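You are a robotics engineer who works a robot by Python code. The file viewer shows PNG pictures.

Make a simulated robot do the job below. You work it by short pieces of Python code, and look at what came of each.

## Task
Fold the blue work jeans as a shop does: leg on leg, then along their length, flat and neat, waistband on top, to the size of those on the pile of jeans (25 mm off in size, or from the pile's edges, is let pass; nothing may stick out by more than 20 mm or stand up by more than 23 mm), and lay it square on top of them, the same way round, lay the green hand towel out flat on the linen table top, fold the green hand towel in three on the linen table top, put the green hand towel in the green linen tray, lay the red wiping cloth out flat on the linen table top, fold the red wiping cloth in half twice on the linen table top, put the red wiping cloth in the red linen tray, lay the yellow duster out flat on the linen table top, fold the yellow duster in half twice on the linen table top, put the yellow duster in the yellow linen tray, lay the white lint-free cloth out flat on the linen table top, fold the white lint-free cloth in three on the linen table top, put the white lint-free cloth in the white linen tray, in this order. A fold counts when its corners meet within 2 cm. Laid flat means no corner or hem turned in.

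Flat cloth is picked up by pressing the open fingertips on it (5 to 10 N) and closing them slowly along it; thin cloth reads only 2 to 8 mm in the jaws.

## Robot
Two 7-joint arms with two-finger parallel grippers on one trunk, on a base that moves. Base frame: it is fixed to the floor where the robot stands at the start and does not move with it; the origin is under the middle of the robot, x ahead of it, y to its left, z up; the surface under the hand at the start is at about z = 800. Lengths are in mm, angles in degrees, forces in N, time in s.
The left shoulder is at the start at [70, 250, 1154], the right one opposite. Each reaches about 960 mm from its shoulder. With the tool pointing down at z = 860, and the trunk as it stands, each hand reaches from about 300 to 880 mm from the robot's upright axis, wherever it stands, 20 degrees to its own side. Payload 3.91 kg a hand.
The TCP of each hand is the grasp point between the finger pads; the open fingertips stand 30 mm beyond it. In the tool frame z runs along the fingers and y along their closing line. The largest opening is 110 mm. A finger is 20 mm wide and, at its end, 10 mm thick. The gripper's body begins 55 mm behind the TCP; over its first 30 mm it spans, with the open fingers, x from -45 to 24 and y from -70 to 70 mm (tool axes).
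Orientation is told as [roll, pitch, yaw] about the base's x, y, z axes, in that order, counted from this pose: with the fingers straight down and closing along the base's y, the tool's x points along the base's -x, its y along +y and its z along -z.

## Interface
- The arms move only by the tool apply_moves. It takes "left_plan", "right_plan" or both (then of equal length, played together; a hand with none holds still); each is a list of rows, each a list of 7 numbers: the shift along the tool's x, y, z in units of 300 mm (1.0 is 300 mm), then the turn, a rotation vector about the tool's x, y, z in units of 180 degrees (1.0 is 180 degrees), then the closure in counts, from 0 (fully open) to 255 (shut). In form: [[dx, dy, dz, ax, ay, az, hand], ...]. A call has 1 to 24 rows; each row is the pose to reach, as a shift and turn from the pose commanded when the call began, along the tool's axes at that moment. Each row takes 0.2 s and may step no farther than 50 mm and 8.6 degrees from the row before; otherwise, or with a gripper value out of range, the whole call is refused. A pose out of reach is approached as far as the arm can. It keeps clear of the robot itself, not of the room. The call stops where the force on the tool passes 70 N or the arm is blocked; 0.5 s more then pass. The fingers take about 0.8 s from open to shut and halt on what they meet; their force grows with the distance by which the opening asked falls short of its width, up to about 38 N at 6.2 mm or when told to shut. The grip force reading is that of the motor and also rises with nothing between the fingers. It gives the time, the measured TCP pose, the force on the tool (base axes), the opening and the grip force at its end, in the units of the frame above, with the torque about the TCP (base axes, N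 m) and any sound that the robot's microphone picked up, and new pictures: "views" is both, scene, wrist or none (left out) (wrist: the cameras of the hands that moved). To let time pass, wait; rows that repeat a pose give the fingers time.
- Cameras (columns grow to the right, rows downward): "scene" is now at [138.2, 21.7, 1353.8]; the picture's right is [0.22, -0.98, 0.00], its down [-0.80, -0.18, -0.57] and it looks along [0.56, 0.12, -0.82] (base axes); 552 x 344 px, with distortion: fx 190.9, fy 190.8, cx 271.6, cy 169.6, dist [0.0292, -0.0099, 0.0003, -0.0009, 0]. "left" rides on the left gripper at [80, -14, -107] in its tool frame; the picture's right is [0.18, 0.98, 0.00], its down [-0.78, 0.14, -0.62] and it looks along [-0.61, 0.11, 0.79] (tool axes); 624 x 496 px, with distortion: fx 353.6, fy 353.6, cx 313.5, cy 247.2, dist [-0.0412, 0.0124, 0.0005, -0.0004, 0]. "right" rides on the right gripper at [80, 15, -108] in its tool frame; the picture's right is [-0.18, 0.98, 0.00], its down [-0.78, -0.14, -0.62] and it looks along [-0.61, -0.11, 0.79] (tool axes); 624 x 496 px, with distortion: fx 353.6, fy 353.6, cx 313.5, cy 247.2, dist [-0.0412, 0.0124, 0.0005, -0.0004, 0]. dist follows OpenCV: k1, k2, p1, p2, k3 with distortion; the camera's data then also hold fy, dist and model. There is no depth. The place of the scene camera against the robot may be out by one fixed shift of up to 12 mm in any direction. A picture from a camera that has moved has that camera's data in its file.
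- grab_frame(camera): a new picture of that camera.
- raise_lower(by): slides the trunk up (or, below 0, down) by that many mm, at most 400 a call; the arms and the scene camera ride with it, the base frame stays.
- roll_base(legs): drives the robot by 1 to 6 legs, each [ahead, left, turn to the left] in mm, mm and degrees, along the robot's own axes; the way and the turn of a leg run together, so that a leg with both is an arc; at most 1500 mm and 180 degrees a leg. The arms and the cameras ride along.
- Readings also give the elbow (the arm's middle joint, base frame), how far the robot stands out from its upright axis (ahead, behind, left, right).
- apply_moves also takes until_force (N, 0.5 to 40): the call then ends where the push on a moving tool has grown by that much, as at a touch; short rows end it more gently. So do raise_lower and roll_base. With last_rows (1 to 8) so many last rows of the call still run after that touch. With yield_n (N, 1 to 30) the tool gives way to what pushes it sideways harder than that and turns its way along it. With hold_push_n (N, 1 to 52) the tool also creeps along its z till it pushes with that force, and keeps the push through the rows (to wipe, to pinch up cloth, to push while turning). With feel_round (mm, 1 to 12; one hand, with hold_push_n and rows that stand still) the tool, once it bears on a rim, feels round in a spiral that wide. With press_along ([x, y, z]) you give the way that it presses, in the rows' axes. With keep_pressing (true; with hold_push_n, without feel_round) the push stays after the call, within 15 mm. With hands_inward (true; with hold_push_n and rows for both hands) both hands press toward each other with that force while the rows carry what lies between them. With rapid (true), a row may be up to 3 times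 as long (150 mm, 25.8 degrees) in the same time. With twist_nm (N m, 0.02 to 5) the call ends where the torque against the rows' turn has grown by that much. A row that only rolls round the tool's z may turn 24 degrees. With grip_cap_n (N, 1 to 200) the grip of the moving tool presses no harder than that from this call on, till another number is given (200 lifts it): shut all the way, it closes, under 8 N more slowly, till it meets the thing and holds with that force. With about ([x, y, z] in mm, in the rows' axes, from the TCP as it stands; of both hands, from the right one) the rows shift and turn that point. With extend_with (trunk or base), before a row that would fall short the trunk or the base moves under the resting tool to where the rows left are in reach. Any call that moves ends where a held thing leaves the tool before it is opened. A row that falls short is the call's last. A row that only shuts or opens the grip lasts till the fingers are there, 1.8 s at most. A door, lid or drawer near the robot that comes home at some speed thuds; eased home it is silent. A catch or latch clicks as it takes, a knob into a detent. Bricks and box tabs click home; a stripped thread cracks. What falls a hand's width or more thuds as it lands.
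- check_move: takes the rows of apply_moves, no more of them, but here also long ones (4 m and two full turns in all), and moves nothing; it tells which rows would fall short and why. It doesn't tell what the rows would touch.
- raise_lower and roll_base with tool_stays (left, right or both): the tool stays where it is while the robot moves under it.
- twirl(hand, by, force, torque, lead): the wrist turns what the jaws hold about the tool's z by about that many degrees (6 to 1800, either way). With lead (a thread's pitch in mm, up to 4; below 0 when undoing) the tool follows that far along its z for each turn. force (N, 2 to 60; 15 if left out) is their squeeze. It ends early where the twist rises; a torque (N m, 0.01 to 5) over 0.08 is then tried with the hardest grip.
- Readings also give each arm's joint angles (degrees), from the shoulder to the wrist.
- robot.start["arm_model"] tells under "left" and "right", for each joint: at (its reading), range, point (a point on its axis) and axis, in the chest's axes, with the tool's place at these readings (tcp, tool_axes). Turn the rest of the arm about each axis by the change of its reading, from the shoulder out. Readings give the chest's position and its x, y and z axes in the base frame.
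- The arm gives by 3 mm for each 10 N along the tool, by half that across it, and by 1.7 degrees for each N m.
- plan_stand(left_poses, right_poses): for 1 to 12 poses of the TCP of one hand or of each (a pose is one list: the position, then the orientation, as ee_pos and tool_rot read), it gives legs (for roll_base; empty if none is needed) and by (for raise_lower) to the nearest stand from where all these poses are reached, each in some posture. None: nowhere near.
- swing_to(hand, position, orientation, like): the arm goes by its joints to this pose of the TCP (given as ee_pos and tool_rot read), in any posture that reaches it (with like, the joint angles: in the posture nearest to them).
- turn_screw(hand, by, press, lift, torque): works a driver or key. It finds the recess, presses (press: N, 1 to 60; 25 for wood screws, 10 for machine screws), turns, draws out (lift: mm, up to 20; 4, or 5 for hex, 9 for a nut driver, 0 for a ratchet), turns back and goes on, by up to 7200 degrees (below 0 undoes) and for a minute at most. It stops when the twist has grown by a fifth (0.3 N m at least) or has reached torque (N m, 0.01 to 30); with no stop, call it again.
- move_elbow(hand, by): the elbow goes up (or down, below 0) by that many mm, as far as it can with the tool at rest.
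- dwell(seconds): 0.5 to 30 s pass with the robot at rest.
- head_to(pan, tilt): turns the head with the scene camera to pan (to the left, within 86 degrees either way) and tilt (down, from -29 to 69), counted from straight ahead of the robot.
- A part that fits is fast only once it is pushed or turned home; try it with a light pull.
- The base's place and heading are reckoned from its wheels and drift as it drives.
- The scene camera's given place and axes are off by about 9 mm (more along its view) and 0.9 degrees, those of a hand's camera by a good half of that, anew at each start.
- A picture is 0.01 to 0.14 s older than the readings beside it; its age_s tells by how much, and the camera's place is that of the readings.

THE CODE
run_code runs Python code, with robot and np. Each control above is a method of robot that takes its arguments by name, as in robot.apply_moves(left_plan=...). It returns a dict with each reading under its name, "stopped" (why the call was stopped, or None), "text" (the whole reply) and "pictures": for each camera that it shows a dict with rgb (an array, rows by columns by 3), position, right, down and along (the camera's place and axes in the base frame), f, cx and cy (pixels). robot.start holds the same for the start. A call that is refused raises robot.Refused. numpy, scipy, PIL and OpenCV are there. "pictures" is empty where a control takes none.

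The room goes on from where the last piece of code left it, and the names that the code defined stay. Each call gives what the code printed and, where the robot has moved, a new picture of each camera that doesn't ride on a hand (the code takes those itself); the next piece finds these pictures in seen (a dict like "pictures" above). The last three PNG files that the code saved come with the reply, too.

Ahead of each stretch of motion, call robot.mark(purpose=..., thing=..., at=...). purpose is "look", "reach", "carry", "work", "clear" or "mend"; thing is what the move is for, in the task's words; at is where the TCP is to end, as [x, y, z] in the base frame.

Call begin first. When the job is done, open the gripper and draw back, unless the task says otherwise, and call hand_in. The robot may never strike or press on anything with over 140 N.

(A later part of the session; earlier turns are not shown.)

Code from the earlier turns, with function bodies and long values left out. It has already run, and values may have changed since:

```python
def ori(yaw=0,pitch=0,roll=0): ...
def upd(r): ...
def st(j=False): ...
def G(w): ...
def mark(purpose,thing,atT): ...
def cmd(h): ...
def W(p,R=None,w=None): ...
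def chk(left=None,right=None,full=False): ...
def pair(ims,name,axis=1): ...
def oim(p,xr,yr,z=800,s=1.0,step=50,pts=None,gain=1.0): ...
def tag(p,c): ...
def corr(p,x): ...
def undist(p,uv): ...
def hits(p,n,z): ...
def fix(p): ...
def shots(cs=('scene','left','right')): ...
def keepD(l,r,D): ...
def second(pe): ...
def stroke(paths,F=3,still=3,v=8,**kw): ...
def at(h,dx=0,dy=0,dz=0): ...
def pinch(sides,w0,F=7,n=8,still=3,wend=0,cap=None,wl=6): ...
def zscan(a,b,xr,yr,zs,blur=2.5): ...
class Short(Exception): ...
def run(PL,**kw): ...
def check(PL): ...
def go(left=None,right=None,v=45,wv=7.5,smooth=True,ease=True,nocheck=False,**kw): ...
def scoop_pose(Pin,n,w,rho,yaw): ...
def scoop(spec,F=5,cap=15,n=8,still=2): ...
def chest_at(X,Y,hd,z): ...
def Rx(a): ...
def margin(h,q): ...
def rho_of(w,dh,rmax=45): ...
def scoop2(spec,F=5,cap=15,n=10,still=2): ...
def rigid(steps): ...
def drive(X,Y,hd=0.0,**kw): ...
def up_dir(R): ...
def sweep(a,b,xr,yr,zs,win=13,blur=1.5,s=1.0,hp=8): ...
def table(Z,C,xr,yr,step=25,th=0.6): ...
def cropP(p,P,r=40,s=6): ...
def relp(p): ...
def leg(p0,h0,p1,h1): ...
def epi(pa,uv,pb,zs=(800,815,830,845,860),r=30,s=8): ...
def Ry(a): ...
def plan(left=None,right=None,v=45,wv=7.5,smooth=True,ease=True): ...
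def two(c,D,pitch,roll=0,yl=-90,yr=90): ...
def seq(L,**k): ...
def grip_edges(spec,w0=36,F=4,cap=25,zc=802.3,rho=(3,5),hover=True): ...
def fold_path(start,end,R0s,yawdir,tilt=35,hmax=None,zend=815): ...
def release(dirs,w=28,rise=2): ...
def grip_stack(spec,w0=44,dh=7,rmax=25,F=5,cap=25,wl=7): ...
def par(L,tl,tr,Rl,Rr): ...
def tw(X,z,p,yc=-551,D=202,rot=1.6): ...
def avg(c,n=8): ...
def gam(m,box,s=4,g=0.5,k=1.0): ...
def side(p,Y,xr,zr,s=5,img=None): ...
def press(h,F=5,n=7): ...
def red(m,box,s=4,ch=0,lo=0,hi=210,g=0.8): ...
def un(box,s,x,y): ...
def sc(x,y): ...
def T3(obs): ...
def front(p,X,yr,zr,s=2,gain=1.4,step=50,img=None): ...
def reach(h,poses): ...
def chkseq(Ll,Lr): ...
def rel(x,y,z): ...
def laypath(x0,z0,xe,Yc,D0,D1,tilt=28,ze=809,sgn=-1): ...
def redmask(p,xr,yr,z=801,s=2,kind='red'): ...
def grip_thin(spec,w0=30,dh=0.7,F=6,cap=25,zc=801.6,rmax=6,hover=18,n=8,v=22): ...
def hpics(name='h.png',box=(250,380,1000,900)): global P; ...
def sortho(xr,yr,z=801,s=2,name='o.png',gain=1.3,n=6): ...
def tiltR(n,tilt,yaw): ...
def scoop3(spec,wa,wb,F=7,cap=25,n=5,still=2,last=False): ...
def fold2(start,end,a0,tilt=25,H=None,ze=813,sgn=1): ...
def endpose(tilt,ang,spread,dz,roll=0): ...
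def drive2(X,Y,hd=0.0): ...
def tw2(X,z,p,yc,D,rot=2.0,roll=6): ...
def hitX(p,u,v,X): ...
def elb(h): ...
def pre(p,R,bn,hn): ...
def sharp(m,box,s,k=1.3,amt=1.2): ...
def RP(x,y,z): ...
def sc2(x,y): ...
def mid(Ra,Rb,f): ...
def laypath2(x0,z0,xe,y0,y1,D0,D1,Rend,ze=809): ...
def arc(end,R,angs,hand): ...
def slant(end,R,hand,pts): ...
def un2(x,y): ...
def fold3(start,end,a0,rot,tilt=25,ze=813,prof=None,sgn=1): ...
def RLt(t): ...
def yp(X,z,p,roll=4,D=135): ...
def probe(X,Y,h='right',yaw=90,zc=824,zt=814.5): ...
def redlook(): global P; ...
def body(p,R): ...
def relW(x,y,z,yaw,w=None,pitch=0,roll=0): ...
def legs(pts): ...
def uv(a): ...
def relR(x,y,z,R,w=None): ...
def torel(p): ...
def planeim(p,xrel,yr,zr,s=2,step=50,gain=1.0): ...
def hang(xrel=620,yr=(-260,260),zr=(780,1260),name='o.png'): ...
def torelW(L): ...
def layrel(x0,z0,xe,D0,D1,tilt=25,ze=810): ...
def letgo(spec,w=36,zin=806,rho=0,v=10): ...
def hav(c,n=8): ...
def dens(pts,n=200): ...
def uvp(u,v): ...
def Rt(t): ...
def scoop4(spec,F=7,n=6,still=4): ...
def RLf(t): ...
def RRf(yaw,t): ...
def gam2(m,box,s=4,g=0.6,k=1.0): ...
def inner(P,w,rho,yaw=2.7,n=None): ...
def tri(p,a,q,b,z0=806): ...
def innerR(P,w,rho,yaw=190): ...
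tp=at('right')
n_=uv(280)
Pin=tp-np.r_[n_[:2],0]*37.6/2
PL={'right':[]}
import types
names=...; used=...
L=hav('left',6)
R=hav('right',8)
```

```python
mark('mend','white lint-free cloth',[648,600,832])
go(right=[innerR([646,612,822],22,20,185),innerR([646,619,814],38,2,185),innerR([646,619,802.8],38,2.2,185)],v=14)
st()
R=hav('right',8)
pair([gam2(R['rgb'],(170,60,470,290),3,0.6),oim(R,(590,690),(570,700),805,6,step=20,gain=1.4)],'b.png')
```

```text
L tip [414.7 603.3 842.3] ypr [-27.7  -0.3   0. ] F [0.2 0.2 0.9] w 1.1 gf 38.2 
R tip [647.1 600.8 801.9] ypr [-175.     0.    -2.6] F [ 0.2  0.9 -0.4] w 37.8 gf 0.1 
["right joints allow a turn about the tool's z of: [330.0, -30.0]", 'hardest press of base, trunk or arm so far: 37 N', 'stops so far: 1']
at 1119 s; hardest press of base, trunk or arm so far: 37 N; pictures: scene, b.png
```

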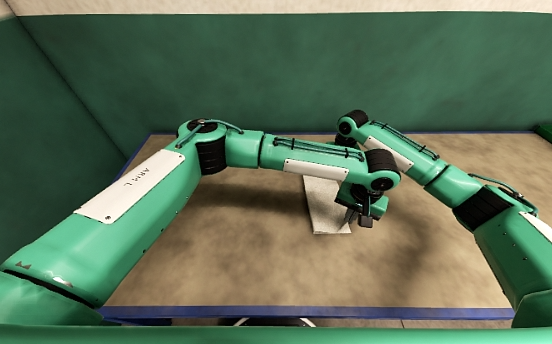

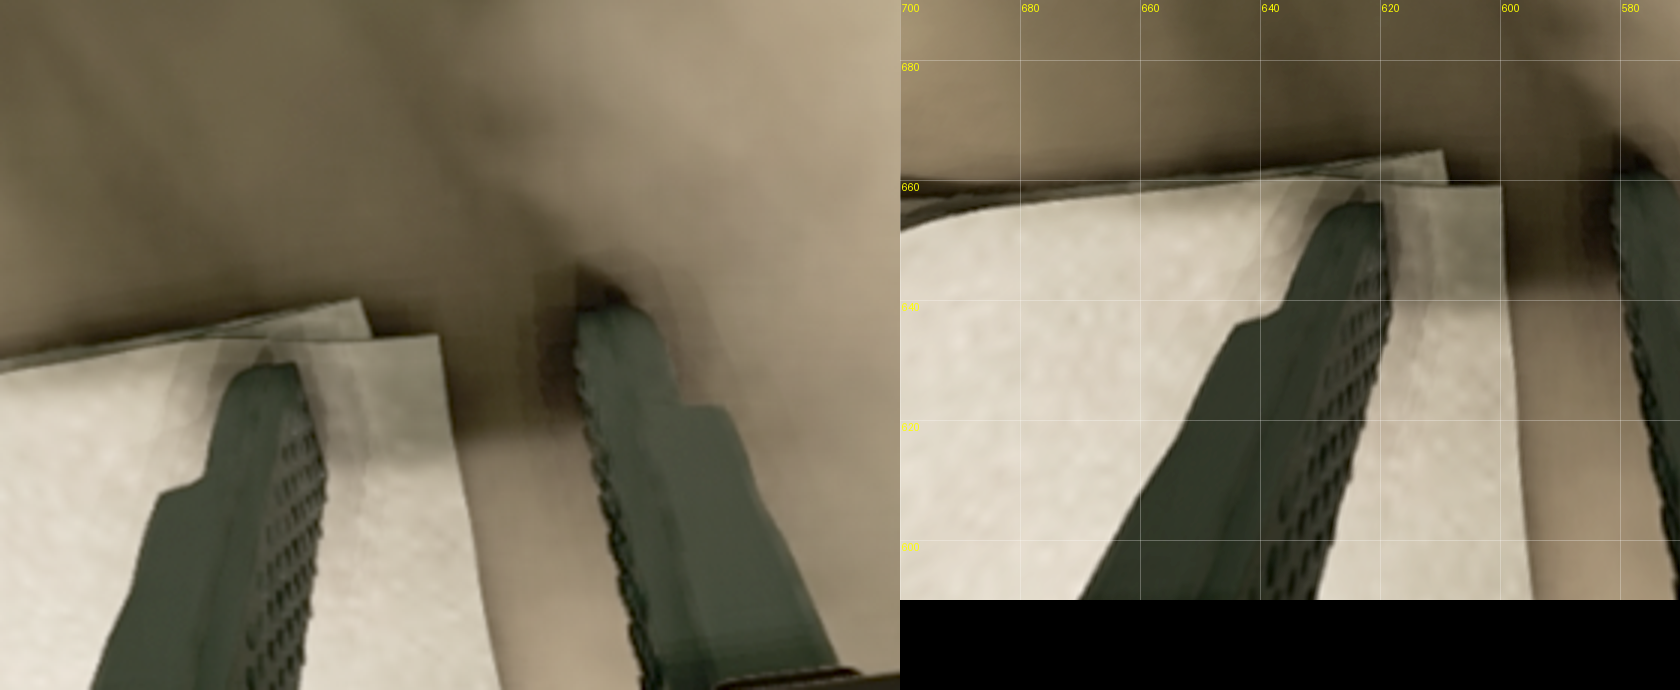

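```python
Pin=at('right')-np.r_[uv(275)[:2],0]*37.8/2; Pin[2]=802.4; print(Pin)
PL={'right':[]}
for w_,rho,dz in ((33,2.4,0),(28,2.6,0),(23,2.6,0),(20,0,0),(17,-5,0),(14,-12,0.4),(11,-17,0.8),(7,-17,1),(3,-17,1),(0,-17,1),(0,-17,1)):
    tt,RR,_=innerR(Pin+[0,0,dz],w_,rho,185); PL['right'].append((tt-30*RR[:,2],RR,G(w_)))
print(check(PL))
run(PL,grip_cap_n=200); st()
R=hav('right',8)
pair([gam2(R['rgb'],(170,60,470,290),3,0.6),oim(R,(590,690),(570,700),805,6,step=20,gain=1.4)],'b.png')
```

```text
[645.4988335  619.59269615 802.4       ]
every row is in reach
L tip [414.7 603.3 842.3] ypr [-27.7  -0.3   0. ] F [-0.7  0.9 -0.1] w 1.1 gf 37.5 
R tip [644.4 619.  805.7] ypr [-174.9    0.    17.4] F [-0.  -1.1  3.9] w 0.0 gf 29.3 
["right joints allow a turn about the tool's z of: [310.0, -40.0]", 'hardest press of base, trunk or arm so far: 37 N', 'stops so far: 1']
at 1122 s; hardest press of base, trunk or arm so far: 37 N; pictures: scene, b.png
```

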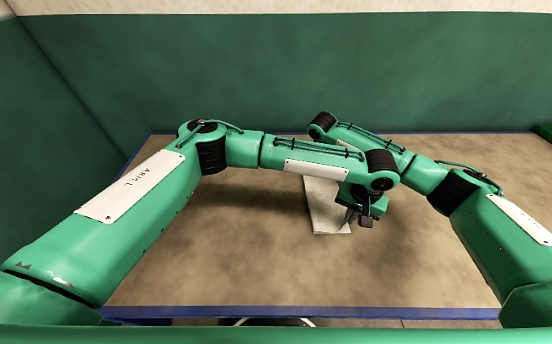

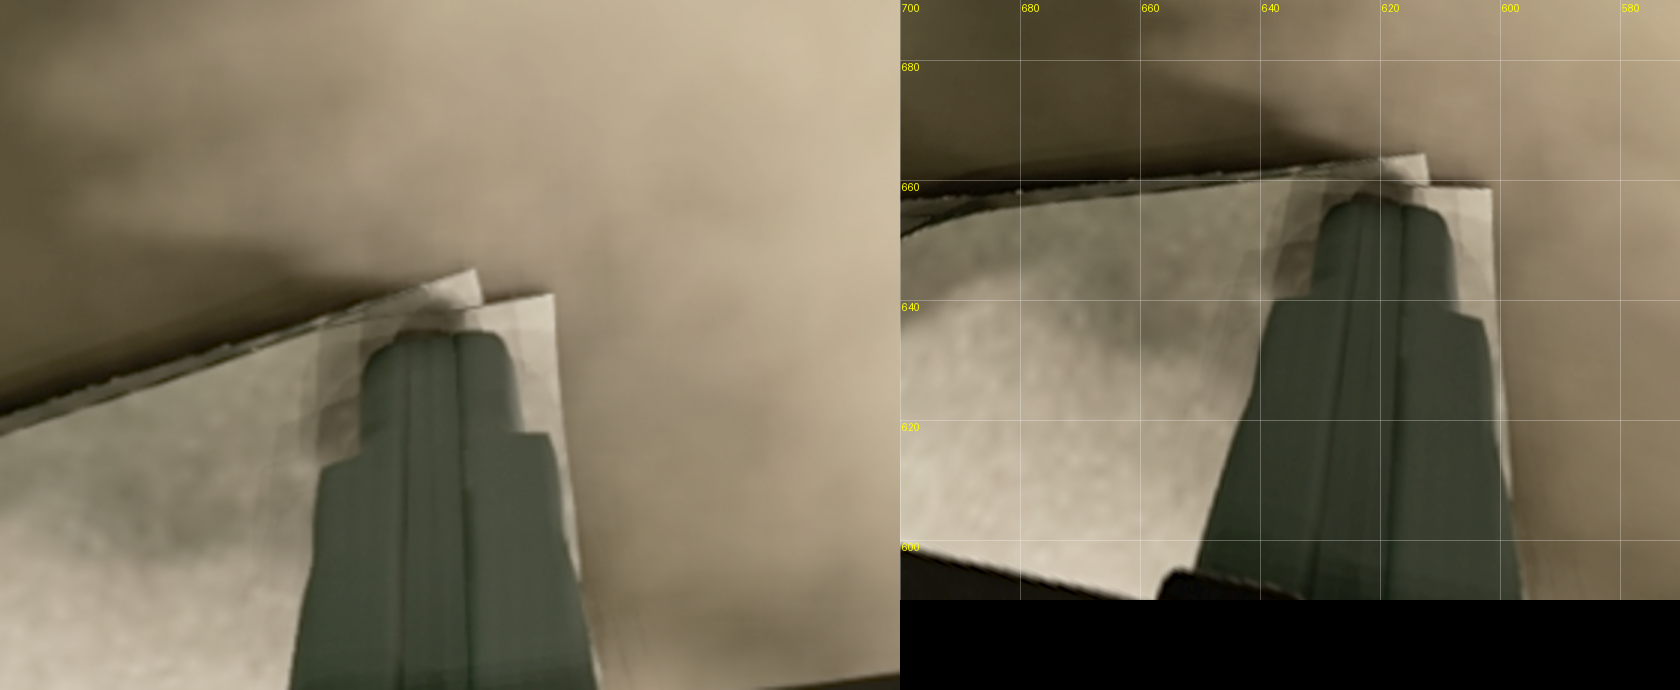

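```python
mark('mend','white lint-free cloth',[466,655,835])
def RL(rho,yaw=-38): return inner([0,0,0],0,rho,yaw)[1]
go(left=[W([428,618,850],RL(0,-33)),W([450,640,842],RL(2)),W([463,652,820],RL(6)),W([465,654,806],RL(8))],v=16)
st()
L=hav('left',6)
pair([gam2(L['rgb'],(170,60,510,300),3,0.9),oim(L,(360,520),(550,720),803,5,step=20)],'a.png')
```

```text
L tip [465.2 652.4 808.1] ypr [-37.7   0.    8. ] F [ 0.5 -0.2  3.5] w 1.1 gf 38.3 
R tip [644.1 619.3 805.8] ypr [-1.749e+02  1.000e-01  1.740e+01] F [ 0.5 -0.1  2.7] w 0.0 gf 29.3 
["left joints allow a turn about the tool's z of: [220.0, -120.0]", 'hardest press of base, trunk or arm so far: 37 N', 'stops so far: 1']
at 1124 s; hardest press of base, trunk or arm so far: 37 N; pictures: scene, a.png
```

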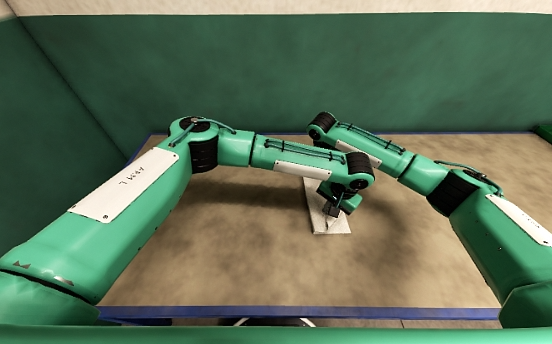

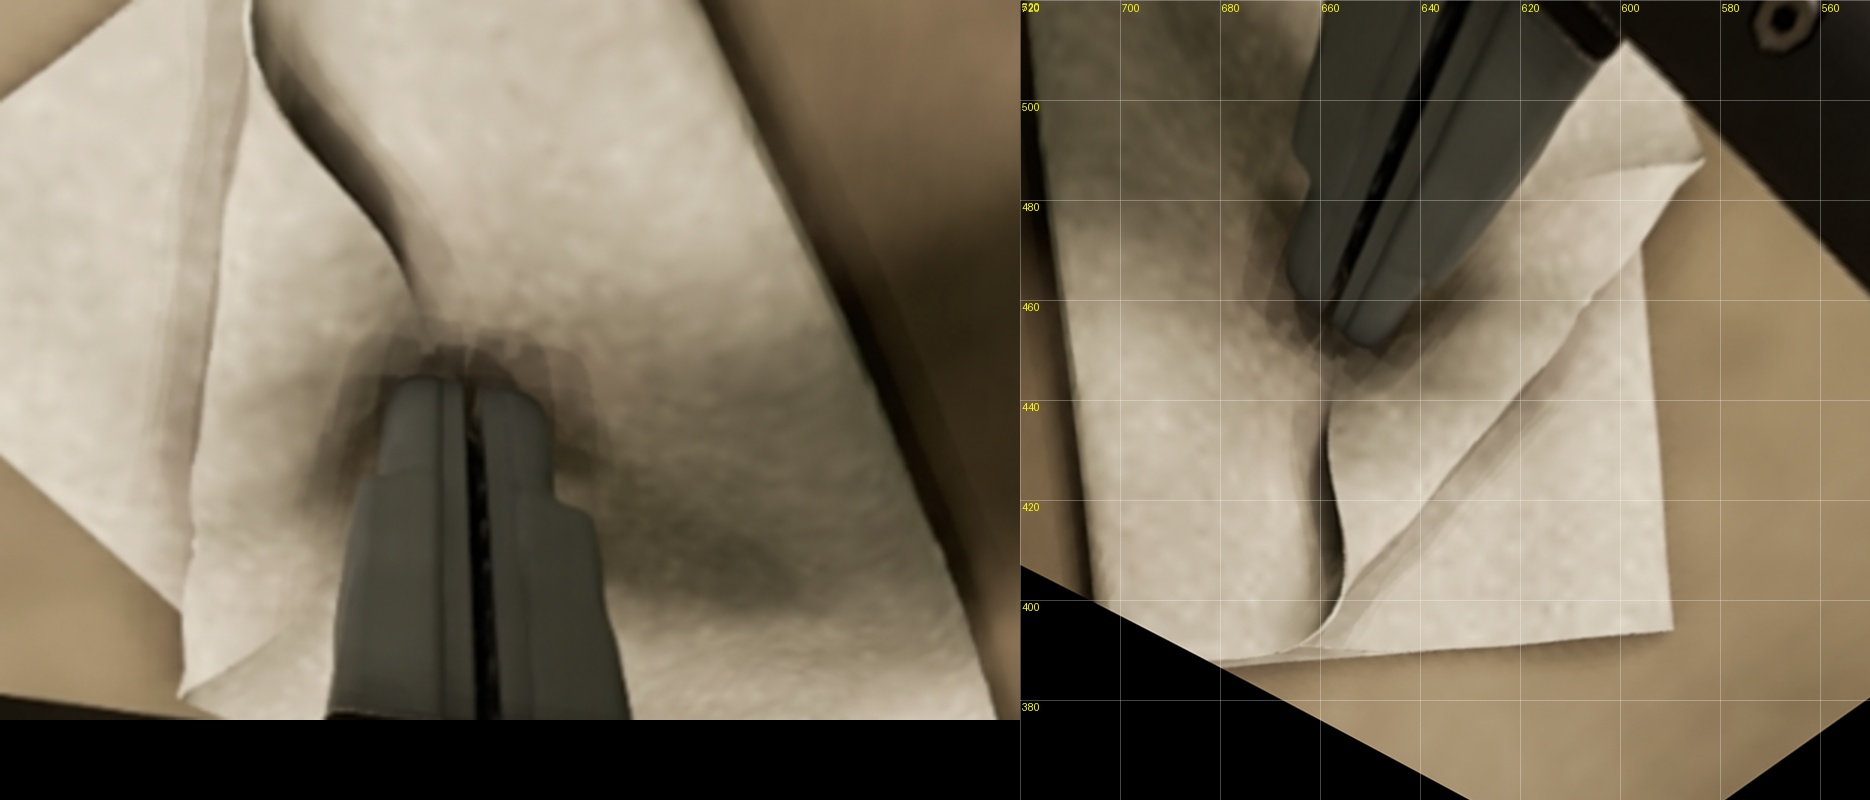

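```python
mark('mend','white lint-free cloth',[409,598,841])
go(left=[W([457,660,842],RL(4)),W([438,666,882],RL(0,-30)),W([422,638,868],RL(10,-32)),W([414,614,843],RL(22)),W([410.5,602,820],RL(28))],v=18)
st()
L=hav('left',6)
pair([gam2(L['rgb'],(170,60,510,300),3,0.9),oim(L,(360,520),(550,720),803,5,step=20)],'a.png')
q=sortho((330,730),(520,800),z=803,s=2.5,name='c.png',gain=1.1)
```

```text
Traceback (most recent call last):
  File "code432", line 2, in <module>
    go(left=[W([457,660,842],RL(4)),W([438,666,882],RL(0,-30)),W([422,638,868],RL(10,-32)),W([414,614,843],RL(22)),W([410.5,602,820],RL(28))],v=18)
    ~~^^^^^^^^^^^^^^^^^^^^^^^^^^^^^^^^^^^^^^^^^^^^^^^^^^^^^^^^^^^^^^^^^^^^^^^^^^^^^^^^^^^^^^^^^^^^^^^^^^^^^^^^^^^^^^^^^^^^^^^^^^^^^^^^^^^^^^^^^^^^^
  File "code32", line 9, in go
    if 'every row is in reach' not in t: raise Short('NOT MOVED: '+t)
                                         ^^^^^^^^^^^^^^^^^^^^^^^^^^^^
Short: NOT MOVED: left hand would fall short: row 12 (row 12: the arm would meet the robot's body; short by 6.0 mm and 1.0 degrees; no clear posture reaches the last pose from here; it does with the base -71.0 mm ahead and -71.0 to the left; it does with the tool turned by [-13.0, 7.0, 0.0] degrees about the base axes; with extend_with the robot looks for a place from which the rows are in reach)
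at 1124 s; hardest press of base, trunk or arm so far: 37 N; pictures: scene
```

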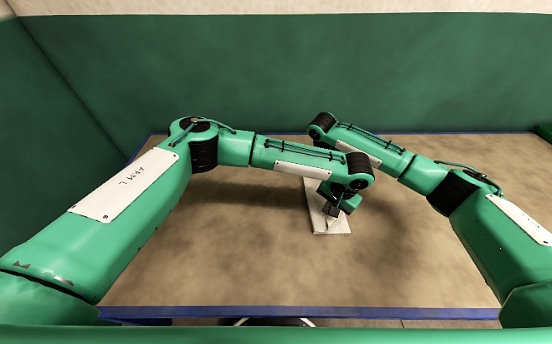

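```python
for yw,rh in ((-38,20),(-30,22),(-24,24)):
    print(yw,rh); chk(left=[W([457,660,842],RL(4)),W([438,666,882],RL(0,-30)),W([422,638,868],RL(8,-30)),W([414,614,843],RL(rh-6,yw)),W([410.5,602,820],RL(rh,yw)),W([408,598,811],RL(rh,yw))])
```

```text
-38 20
7 rows; every row is in reach
-30 22
7 rows; every row is in reach
-24 24
7 rows; left hand would fall short: row 7 (row 7: the arm would meet the robot's body; short by 9.0 mm and 1.0 degrees; no clear posture reaches the last pose from here; it does with the base -71.0 mm ahead and -71.0 to the left; it does with the tool turned by [-15.0, 3.0, 0.0] degrees about the base axes; with extend_with the robot looks for a place from which the rows are in reach)
at 1124 s; hardest press of base, trunk or arm so far: 37 N; pictures: scene
```

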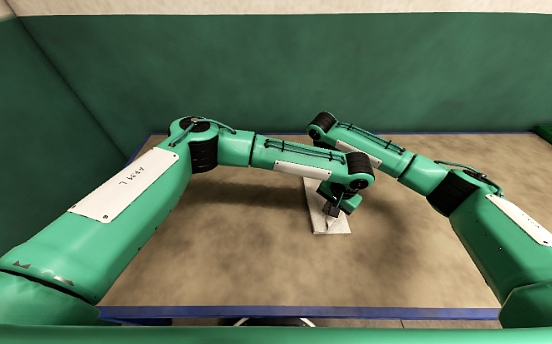

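```python
go(left=[W([457,660,842],RL(4)),W([438,666,882],RL(0,-32)),W([422,638,868],RL(8,-34)),W([414,614,843],RL(14)),W([410.5,602,820],RL(19))],v=18)
st()
L=hav('left',6)
pair([gam2(L['rgb'],(170,60,510,300),3,0.9),oim(L,(360,520),(550,720),803,5,step=20)],'a.png')
q=sortho((330,730),(520,800),z=803,s=2.5,name='c.png',gain=1.1)
```

```text
L tip [409.4 603.8 819.6] ypr [-38.   -0.1  19.4] F [ 0.2 -0.4  0. ] w 1.1 gf 38.2 
R tip [644.3 619.5 805.8] ypr [-174.9    0.    17.4] F [ 0.6 -0.3  2.8] w 0.0 gf 29.1 
["left joints allow a turn about the tool's z of: [160.0, -120.0]", 'hardest press of base, trunk or arm so far: 37 N', 'stops so far: 1']
at 1126 s; hardest press of base, trunk or arm so far: 37 N; pictures: scene, a.png, c.png
```

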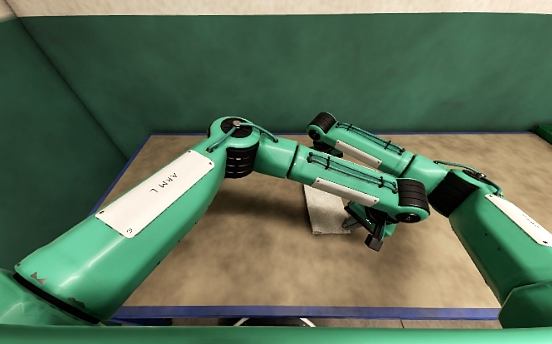

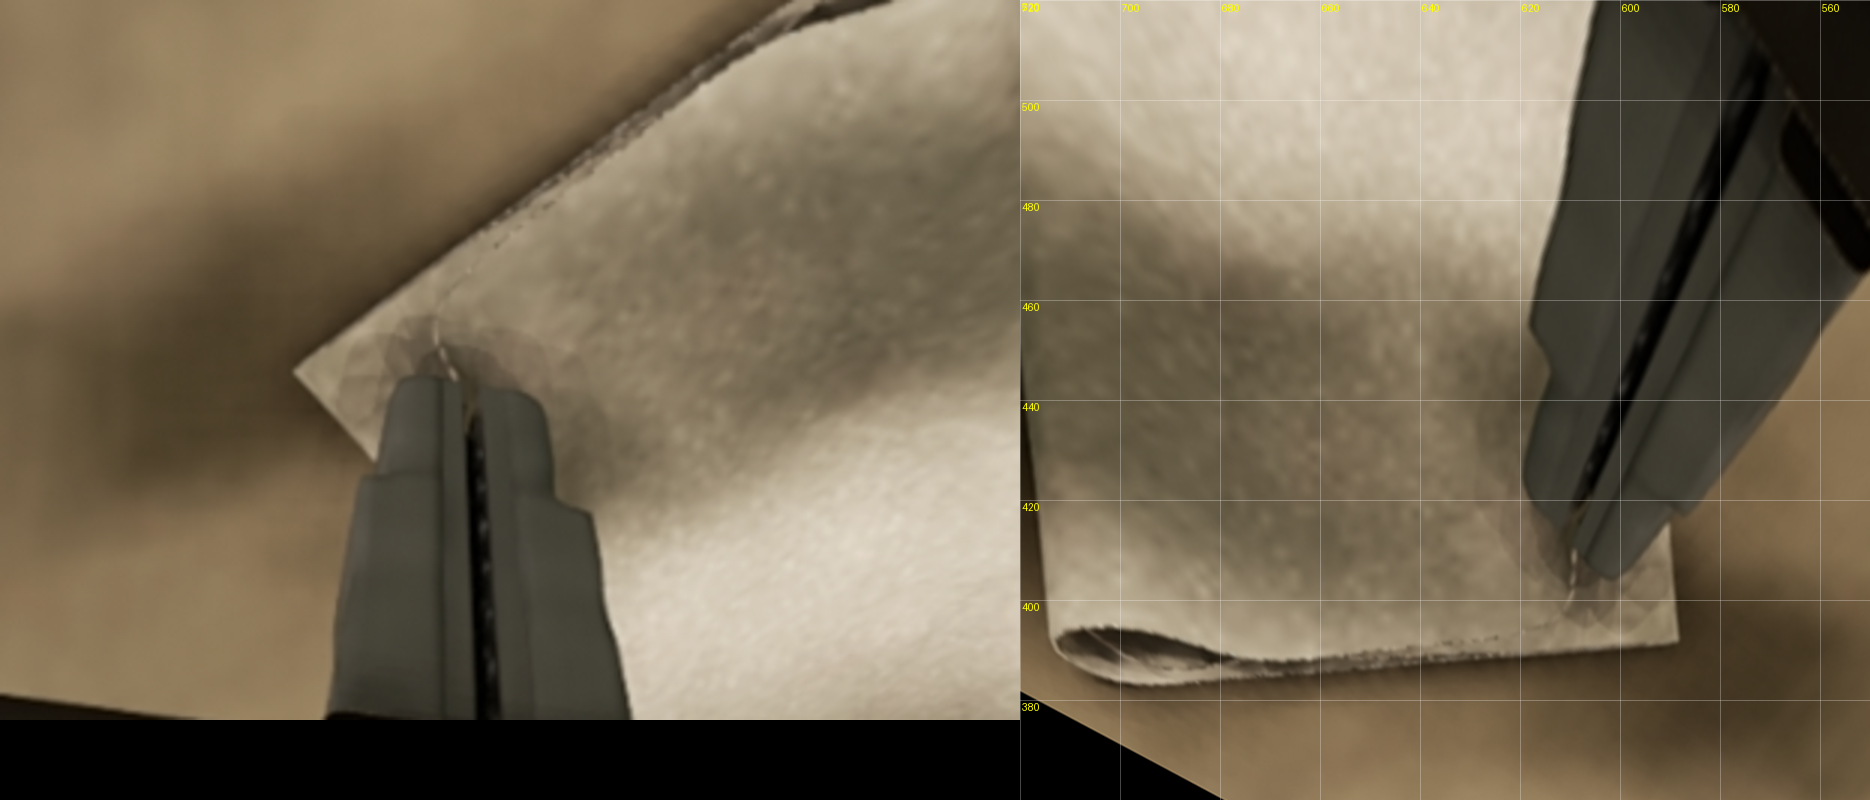

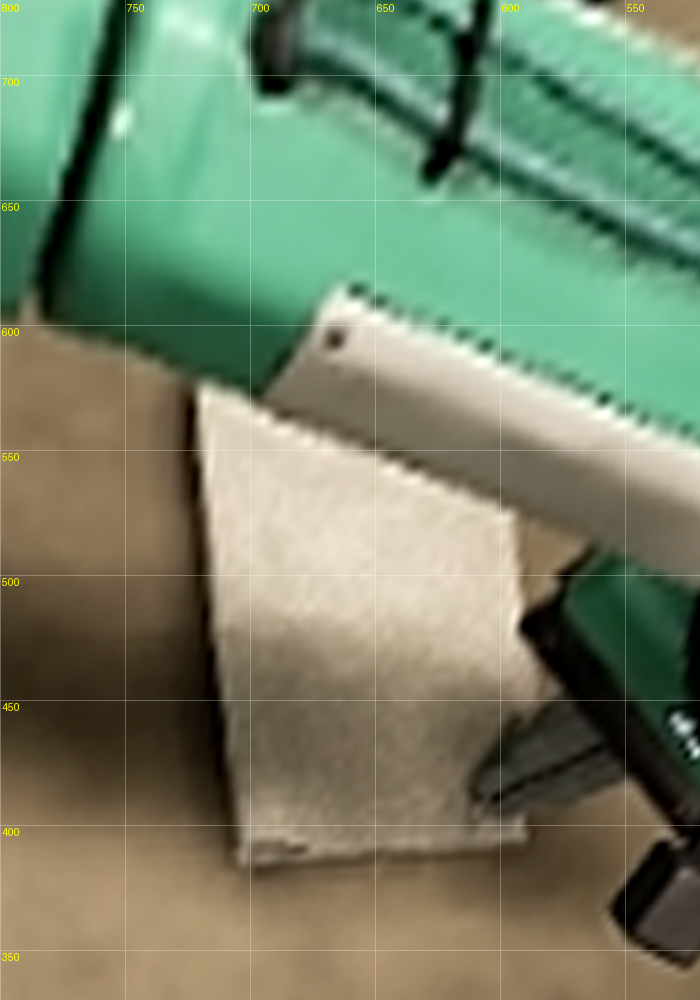

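```python
go(left=[W([406.5,598.5,811],RL(19))],v=8); st()
mark('clear','white lint-free cloth',[400,590,865])
letgo({'left':(uv(-128),-38,19)},w=36,zin=811,rho=4)
go(left=[W(at('left',4,6,24),ori(-30),40)],v=14)
st()
L=hav('left',8)
pair([gam2(L['rgb'],(170,60,510,300),3,0.9),oim(L,(360,520),(550,720),803,5,step=20)],'a.png')
```

```text
L tip [406.4 598.8 809.6] ypr [-38.    0.2  18.9] F [-0.3  0.2  0.3] w 1.1 gf 37.9 
R tip [644.4 619.4 805.8] ypr [-174.9    0.    17.4] F [-0.5 -0.2  3.2] w 0.0 gf 29.9 
["left joints allow a turn about the tool's z of: [230.0, -110.0]", 'hardest press of base, trunk or arm so far: 37 N', 'stops so far: 1']
L tip [399.2 590.  834.6] ypr [-30.2   0.1  -0.3] F [-0.6  0.  -0.8] w 40.5 gf 0.1 
R tip [644.4 619.4 805.7] ypr [-174.9    0.    17.4] F [-0.4 -0.2  3.4] w 0.0 gf 29.3 
["left joints allow a turn about the tool's z of: [160.0, -110.0]", 'hardest press of base, trunk or arm so far: 37 N', 'stops so far: 1']
at 1130 s; hardest press of base, trunk or arm so far: 37 N; pictures: scene, a.png
```

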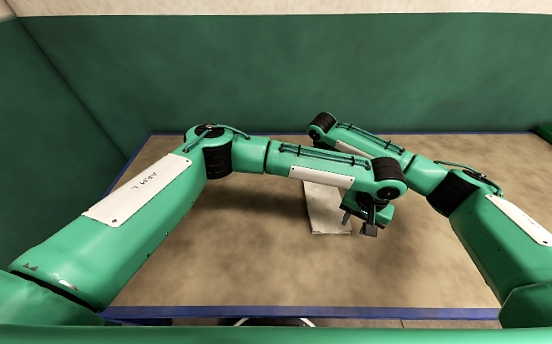

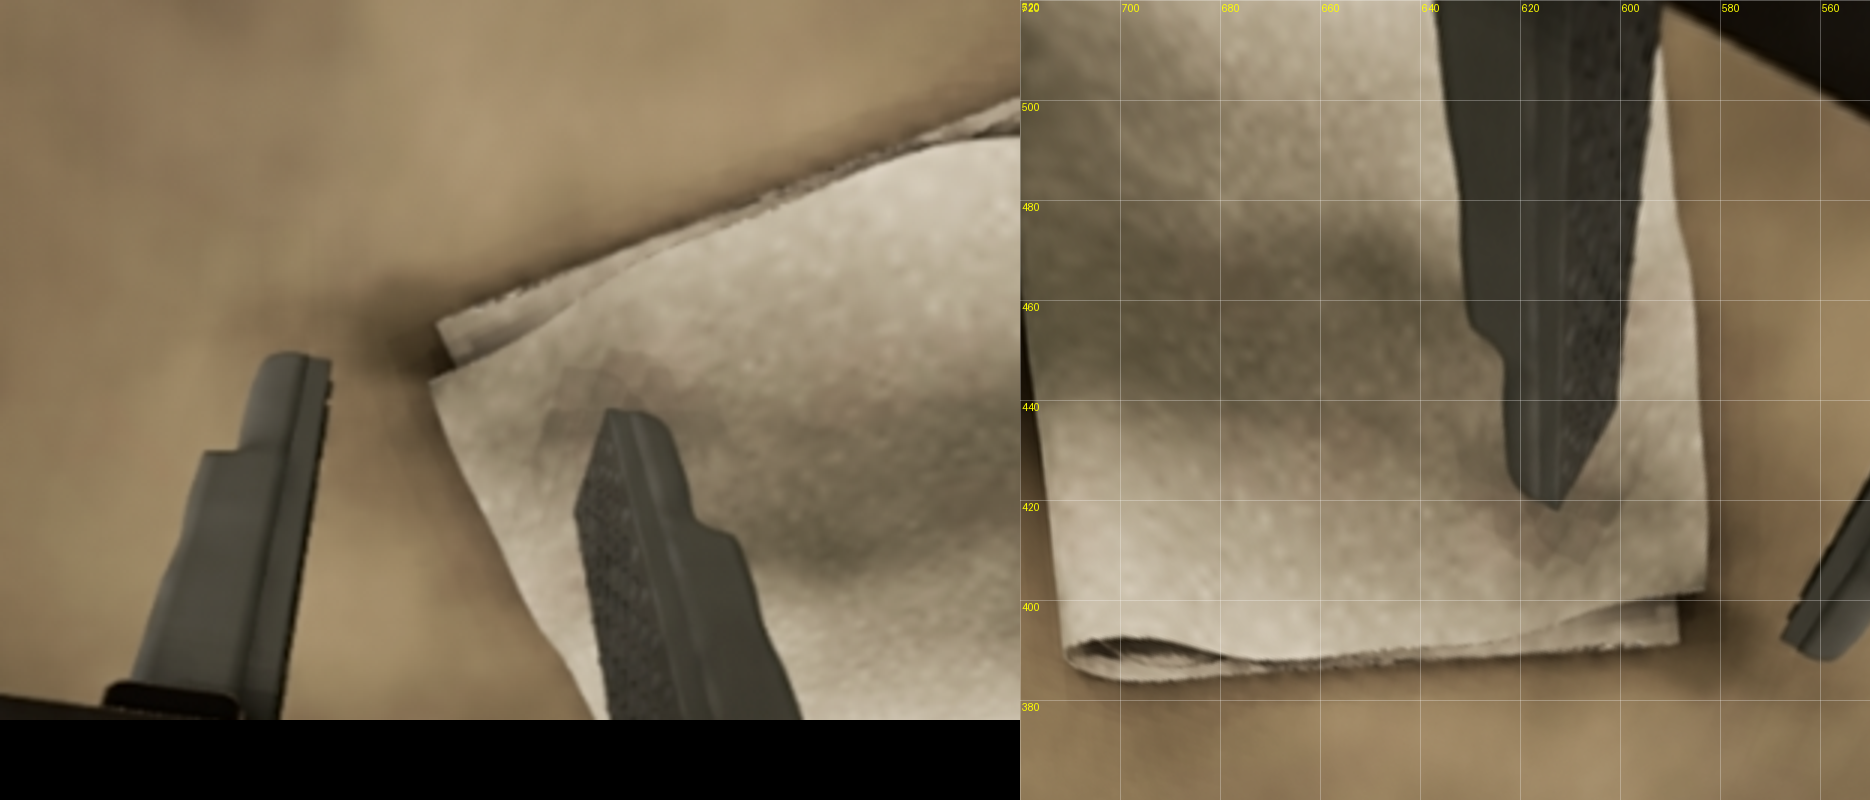

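```python
mark('reach','white lint-free cloth',[424,702,880])
go(left=[W([408,625,862],ori(-15),46),W([424,702,852],ori(4.6),48)],
   right=[W([642,622,826],innerR([0,0,0],0,-12,185)[1],0),W([625,665,858],ori(185),36),W([606,714,852],ori(184.6),48)],v=24)
st(True)
L=hav('left',8); R=hav('right',8)
pair([oim(L,(360,520),(570,750),803,5,step=20),oim(R,(540,700),(580,760),803,5,step=20,gain=1.2)],'a.png')
pair([gam2(L['rgb'],(60,40,500,300),2,0.8),gam2(R['rgb'],(160,0,600,260),2,0.6)],'b.png')
q=sortho((330,730),(520,800),z=803,s=2.5,name='c.png',gain=1.1)
```

```text
L tip [425.1 702.5 851.1] ypr [ 4.6 -0.2  0. ] F [-0.1  0.8  0.4] w 47.0 gf 0.0 [ 83   3 -95 101  81 -86 100]
R tip [608.  714.7 852.7] ypr [-175.4   -0.2   -0.2] F [0.2 0.4 0.5] w 47.7 gf 0.1 [  64   26  -64   91   66 -103 -125]
["left joints allow a turn about the tool's z of: [270.0, -70.0]", "right joints allow a turn about the tool's z of: [300.0, -50.0]", 'hardest press of base, trunk or arm so far: 37 N', 'stops so far: 1']
at 1132 s; hardest press of base, trunk or arm so far: 37 N; pictures: scene, a.png, b.png, c.png
```

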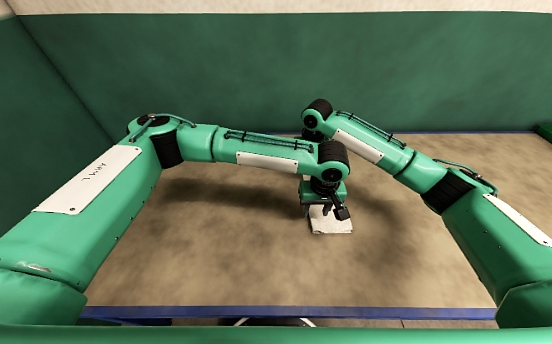

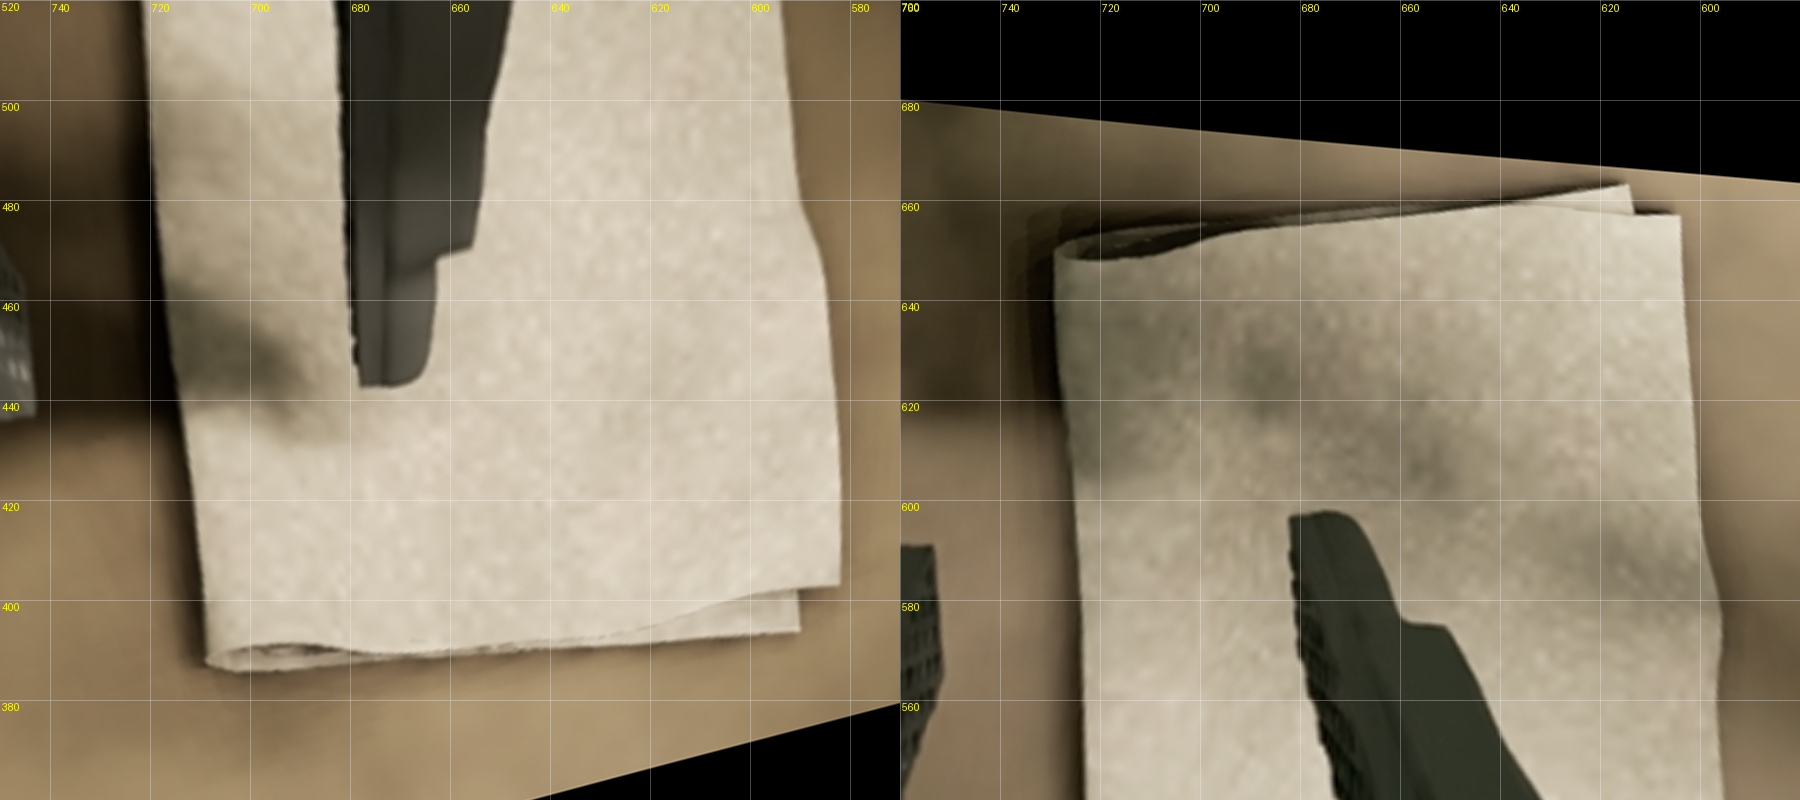

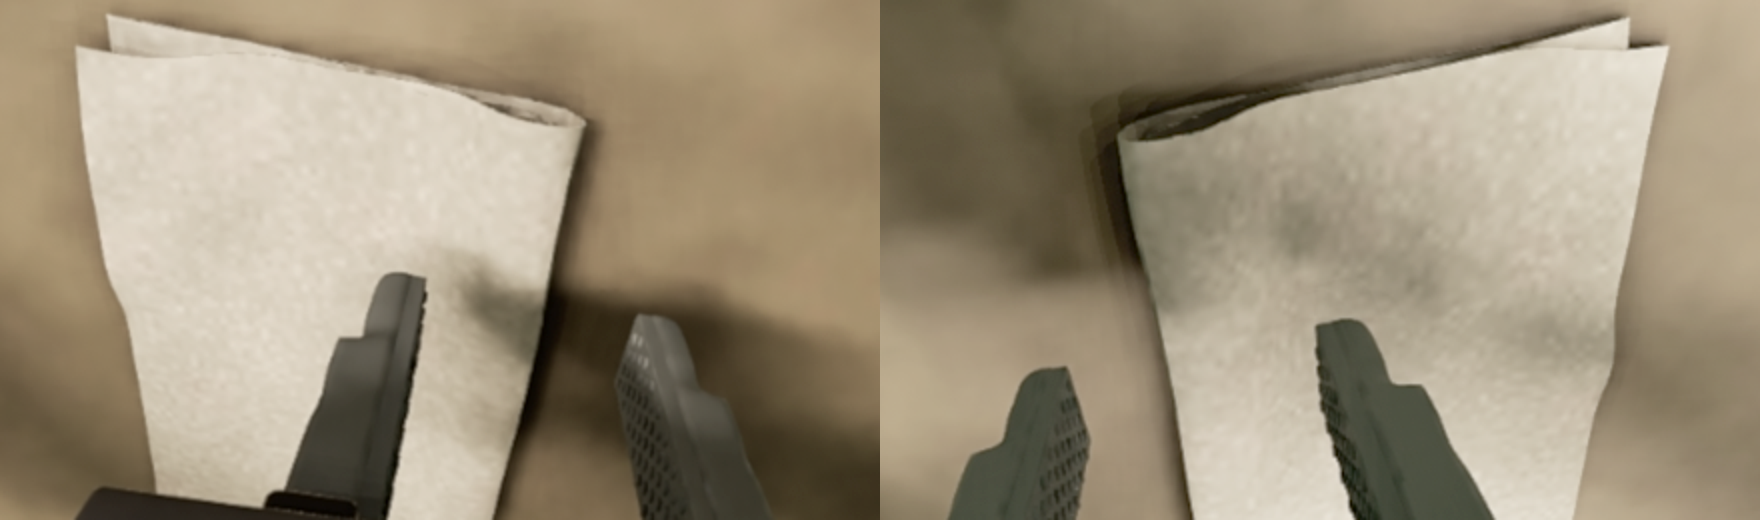

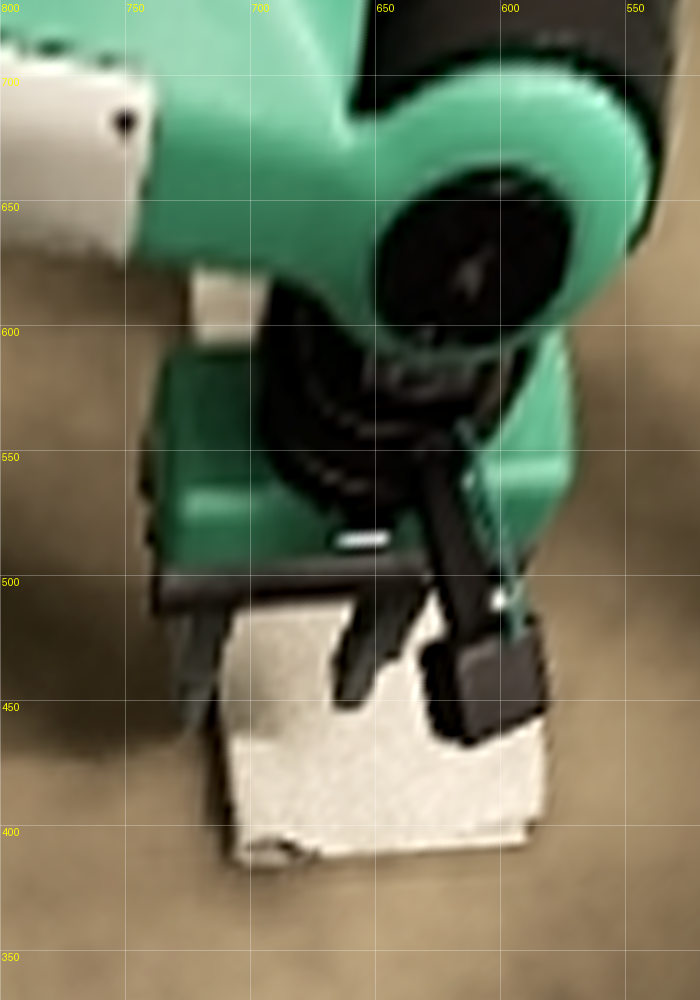

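```python
mL=avg('left',16); mR=avg('right',16)
pair([gam2(mL,(270,70,365,125),9,1.0),gam2(mR,(270,30,365,85),9,0.5)],'a.png')
```

```text
at 1132 s; hardest press of base, trunk or arm so far: 37 N; pictures: a.png
```

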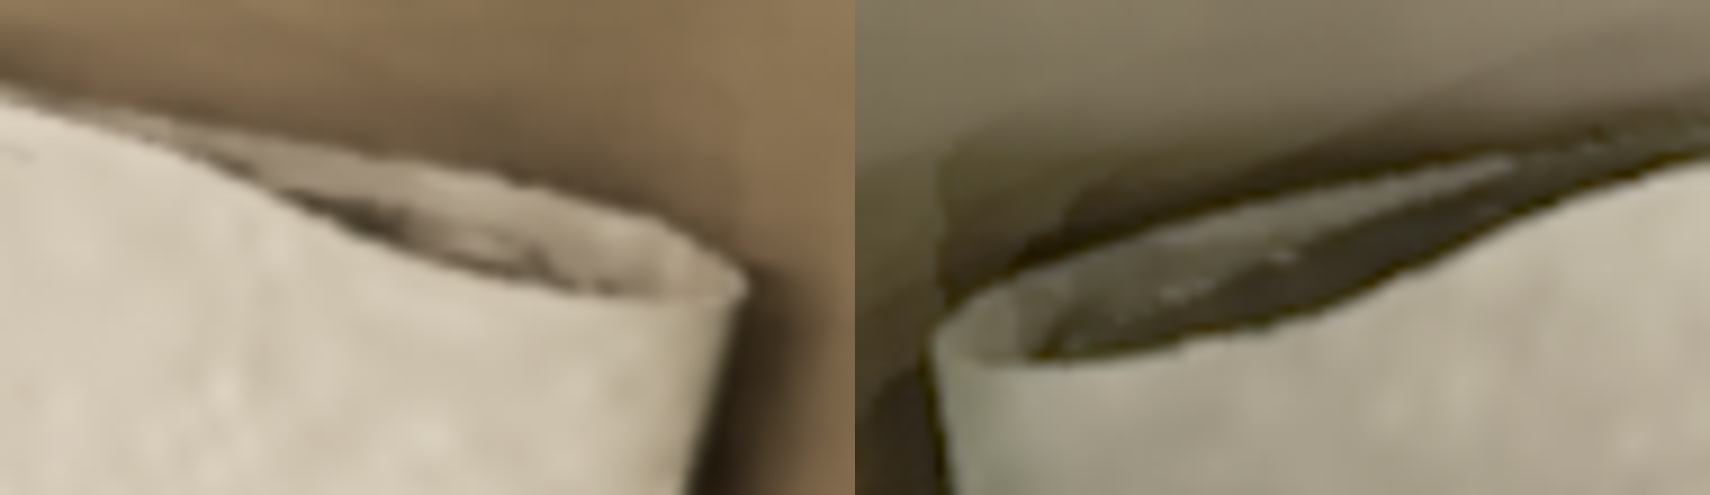

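```python
upd(robot.dwell(seconds=1.0))
mark('reach','white lint-free cloth',[425,703,832])
nY=uv(94.6)
def sp(P_,w,rho,yaw):
    tt,RR=scoop_pose(P_,nY,w,rho,yaw); return W(tt,RR,w)
rh=rho_of(46,1.4,10)
go(left=[sp([427.5,680.6,815],46,rh,4.6),sp([427.5,680.6,803.2],46,rh,4.6)],right=[sp([607,693.6,815],46,rh,184.6),sp([607,693.6,803.2],46,rh,184.6)],v=16)
st()
L=hav('left',4); R=hav('right',4)
pair([gam2(L['rgb'],(130,60,460,290),2,0.8),gam2(R['rgb'],(180,30,510,260),2,0.6)],'b.png')
```

```text
L tip [425.4 702.4 805.2] ypr [ 4.6 -0.1 -1.4] F [ 0.6  0.1 -0.3] w 46.0 gf 0.0 
R tip [603.8 717.3 801.2] ypr [-175.5    0.3    1.9] F [ 0.1 -0.   0. ] w 46.6 gf 0.0 
["left joints allow a turn about the tool's z of: [270.0, -90.0]", "right joints allow a turn about the tool's z of: [310.0, -50.0]", 'hardest press of base, trunk or arm so far: 37 N', 'stops so far: 1']
at 1134 s; hardest press of base, trunk or arm so far: 37 N; pictures: scene, b.png
```

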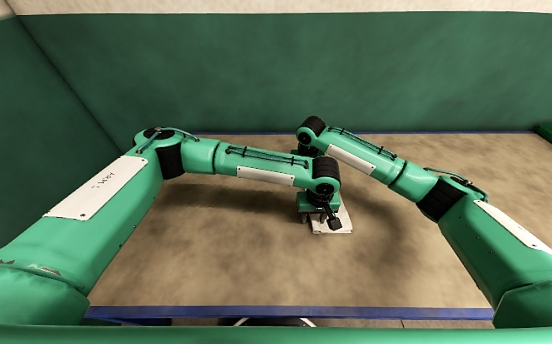

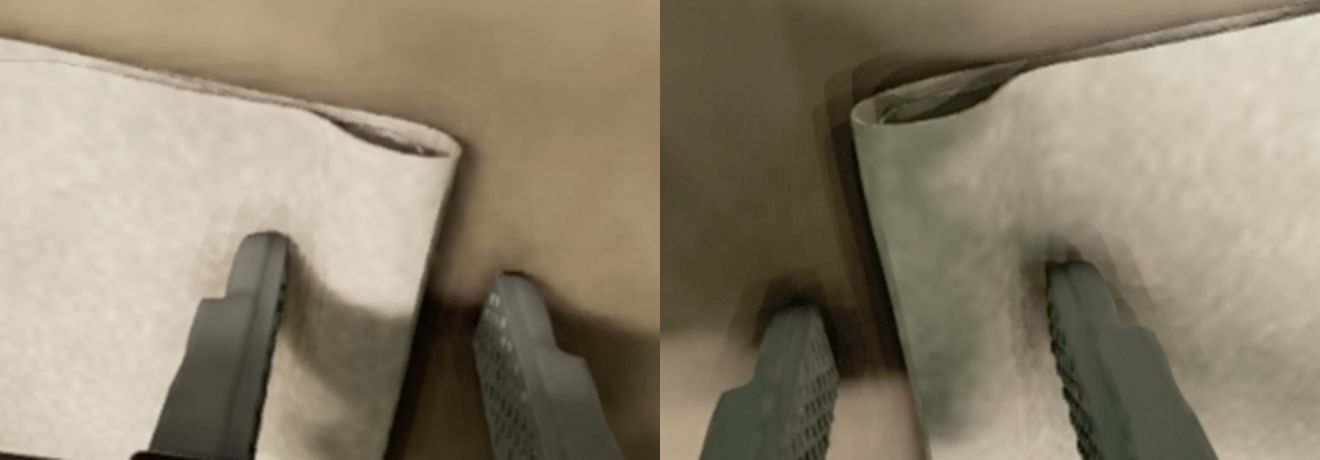

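```python
scoop4({'left':(nY,1.4,4.6,46),'right':(nY,1.4,184.6,46)},F=7,n=6,still=6)
st()
L=hav('left',6); R=hav('right',6)
pair([gam2(L['rgb'],(130,60,460,290),3,0.8),gam2(R['rgb'],(180,30,510,260),3,0.6)],'b.png')
```

```text
L tip [426.9 682.4 803.1] ypr [ 4.3 -0.1 -9.1] F [0.2 2.8 6.1] w 8.8 gf 34.8 
R tip [607.  696.8 802.7] ypr [-1.754e+02 -1.000e-01  8.600e+00] F [-0.5  2.1  7.7] w 10.4 gf 31.9 
["left joints allow a turn about the tool's z of: [270.0, -100.0]", "right joints allow a turn about the tool's z of: [300.0, -50.0]", 'hardest press of base, trunk or arm so far: 37 N', 'stops so far: 1']
at 1138 s; hardest press of base, trunk or arm so far: 37 N; pictures: scene, b.png
```

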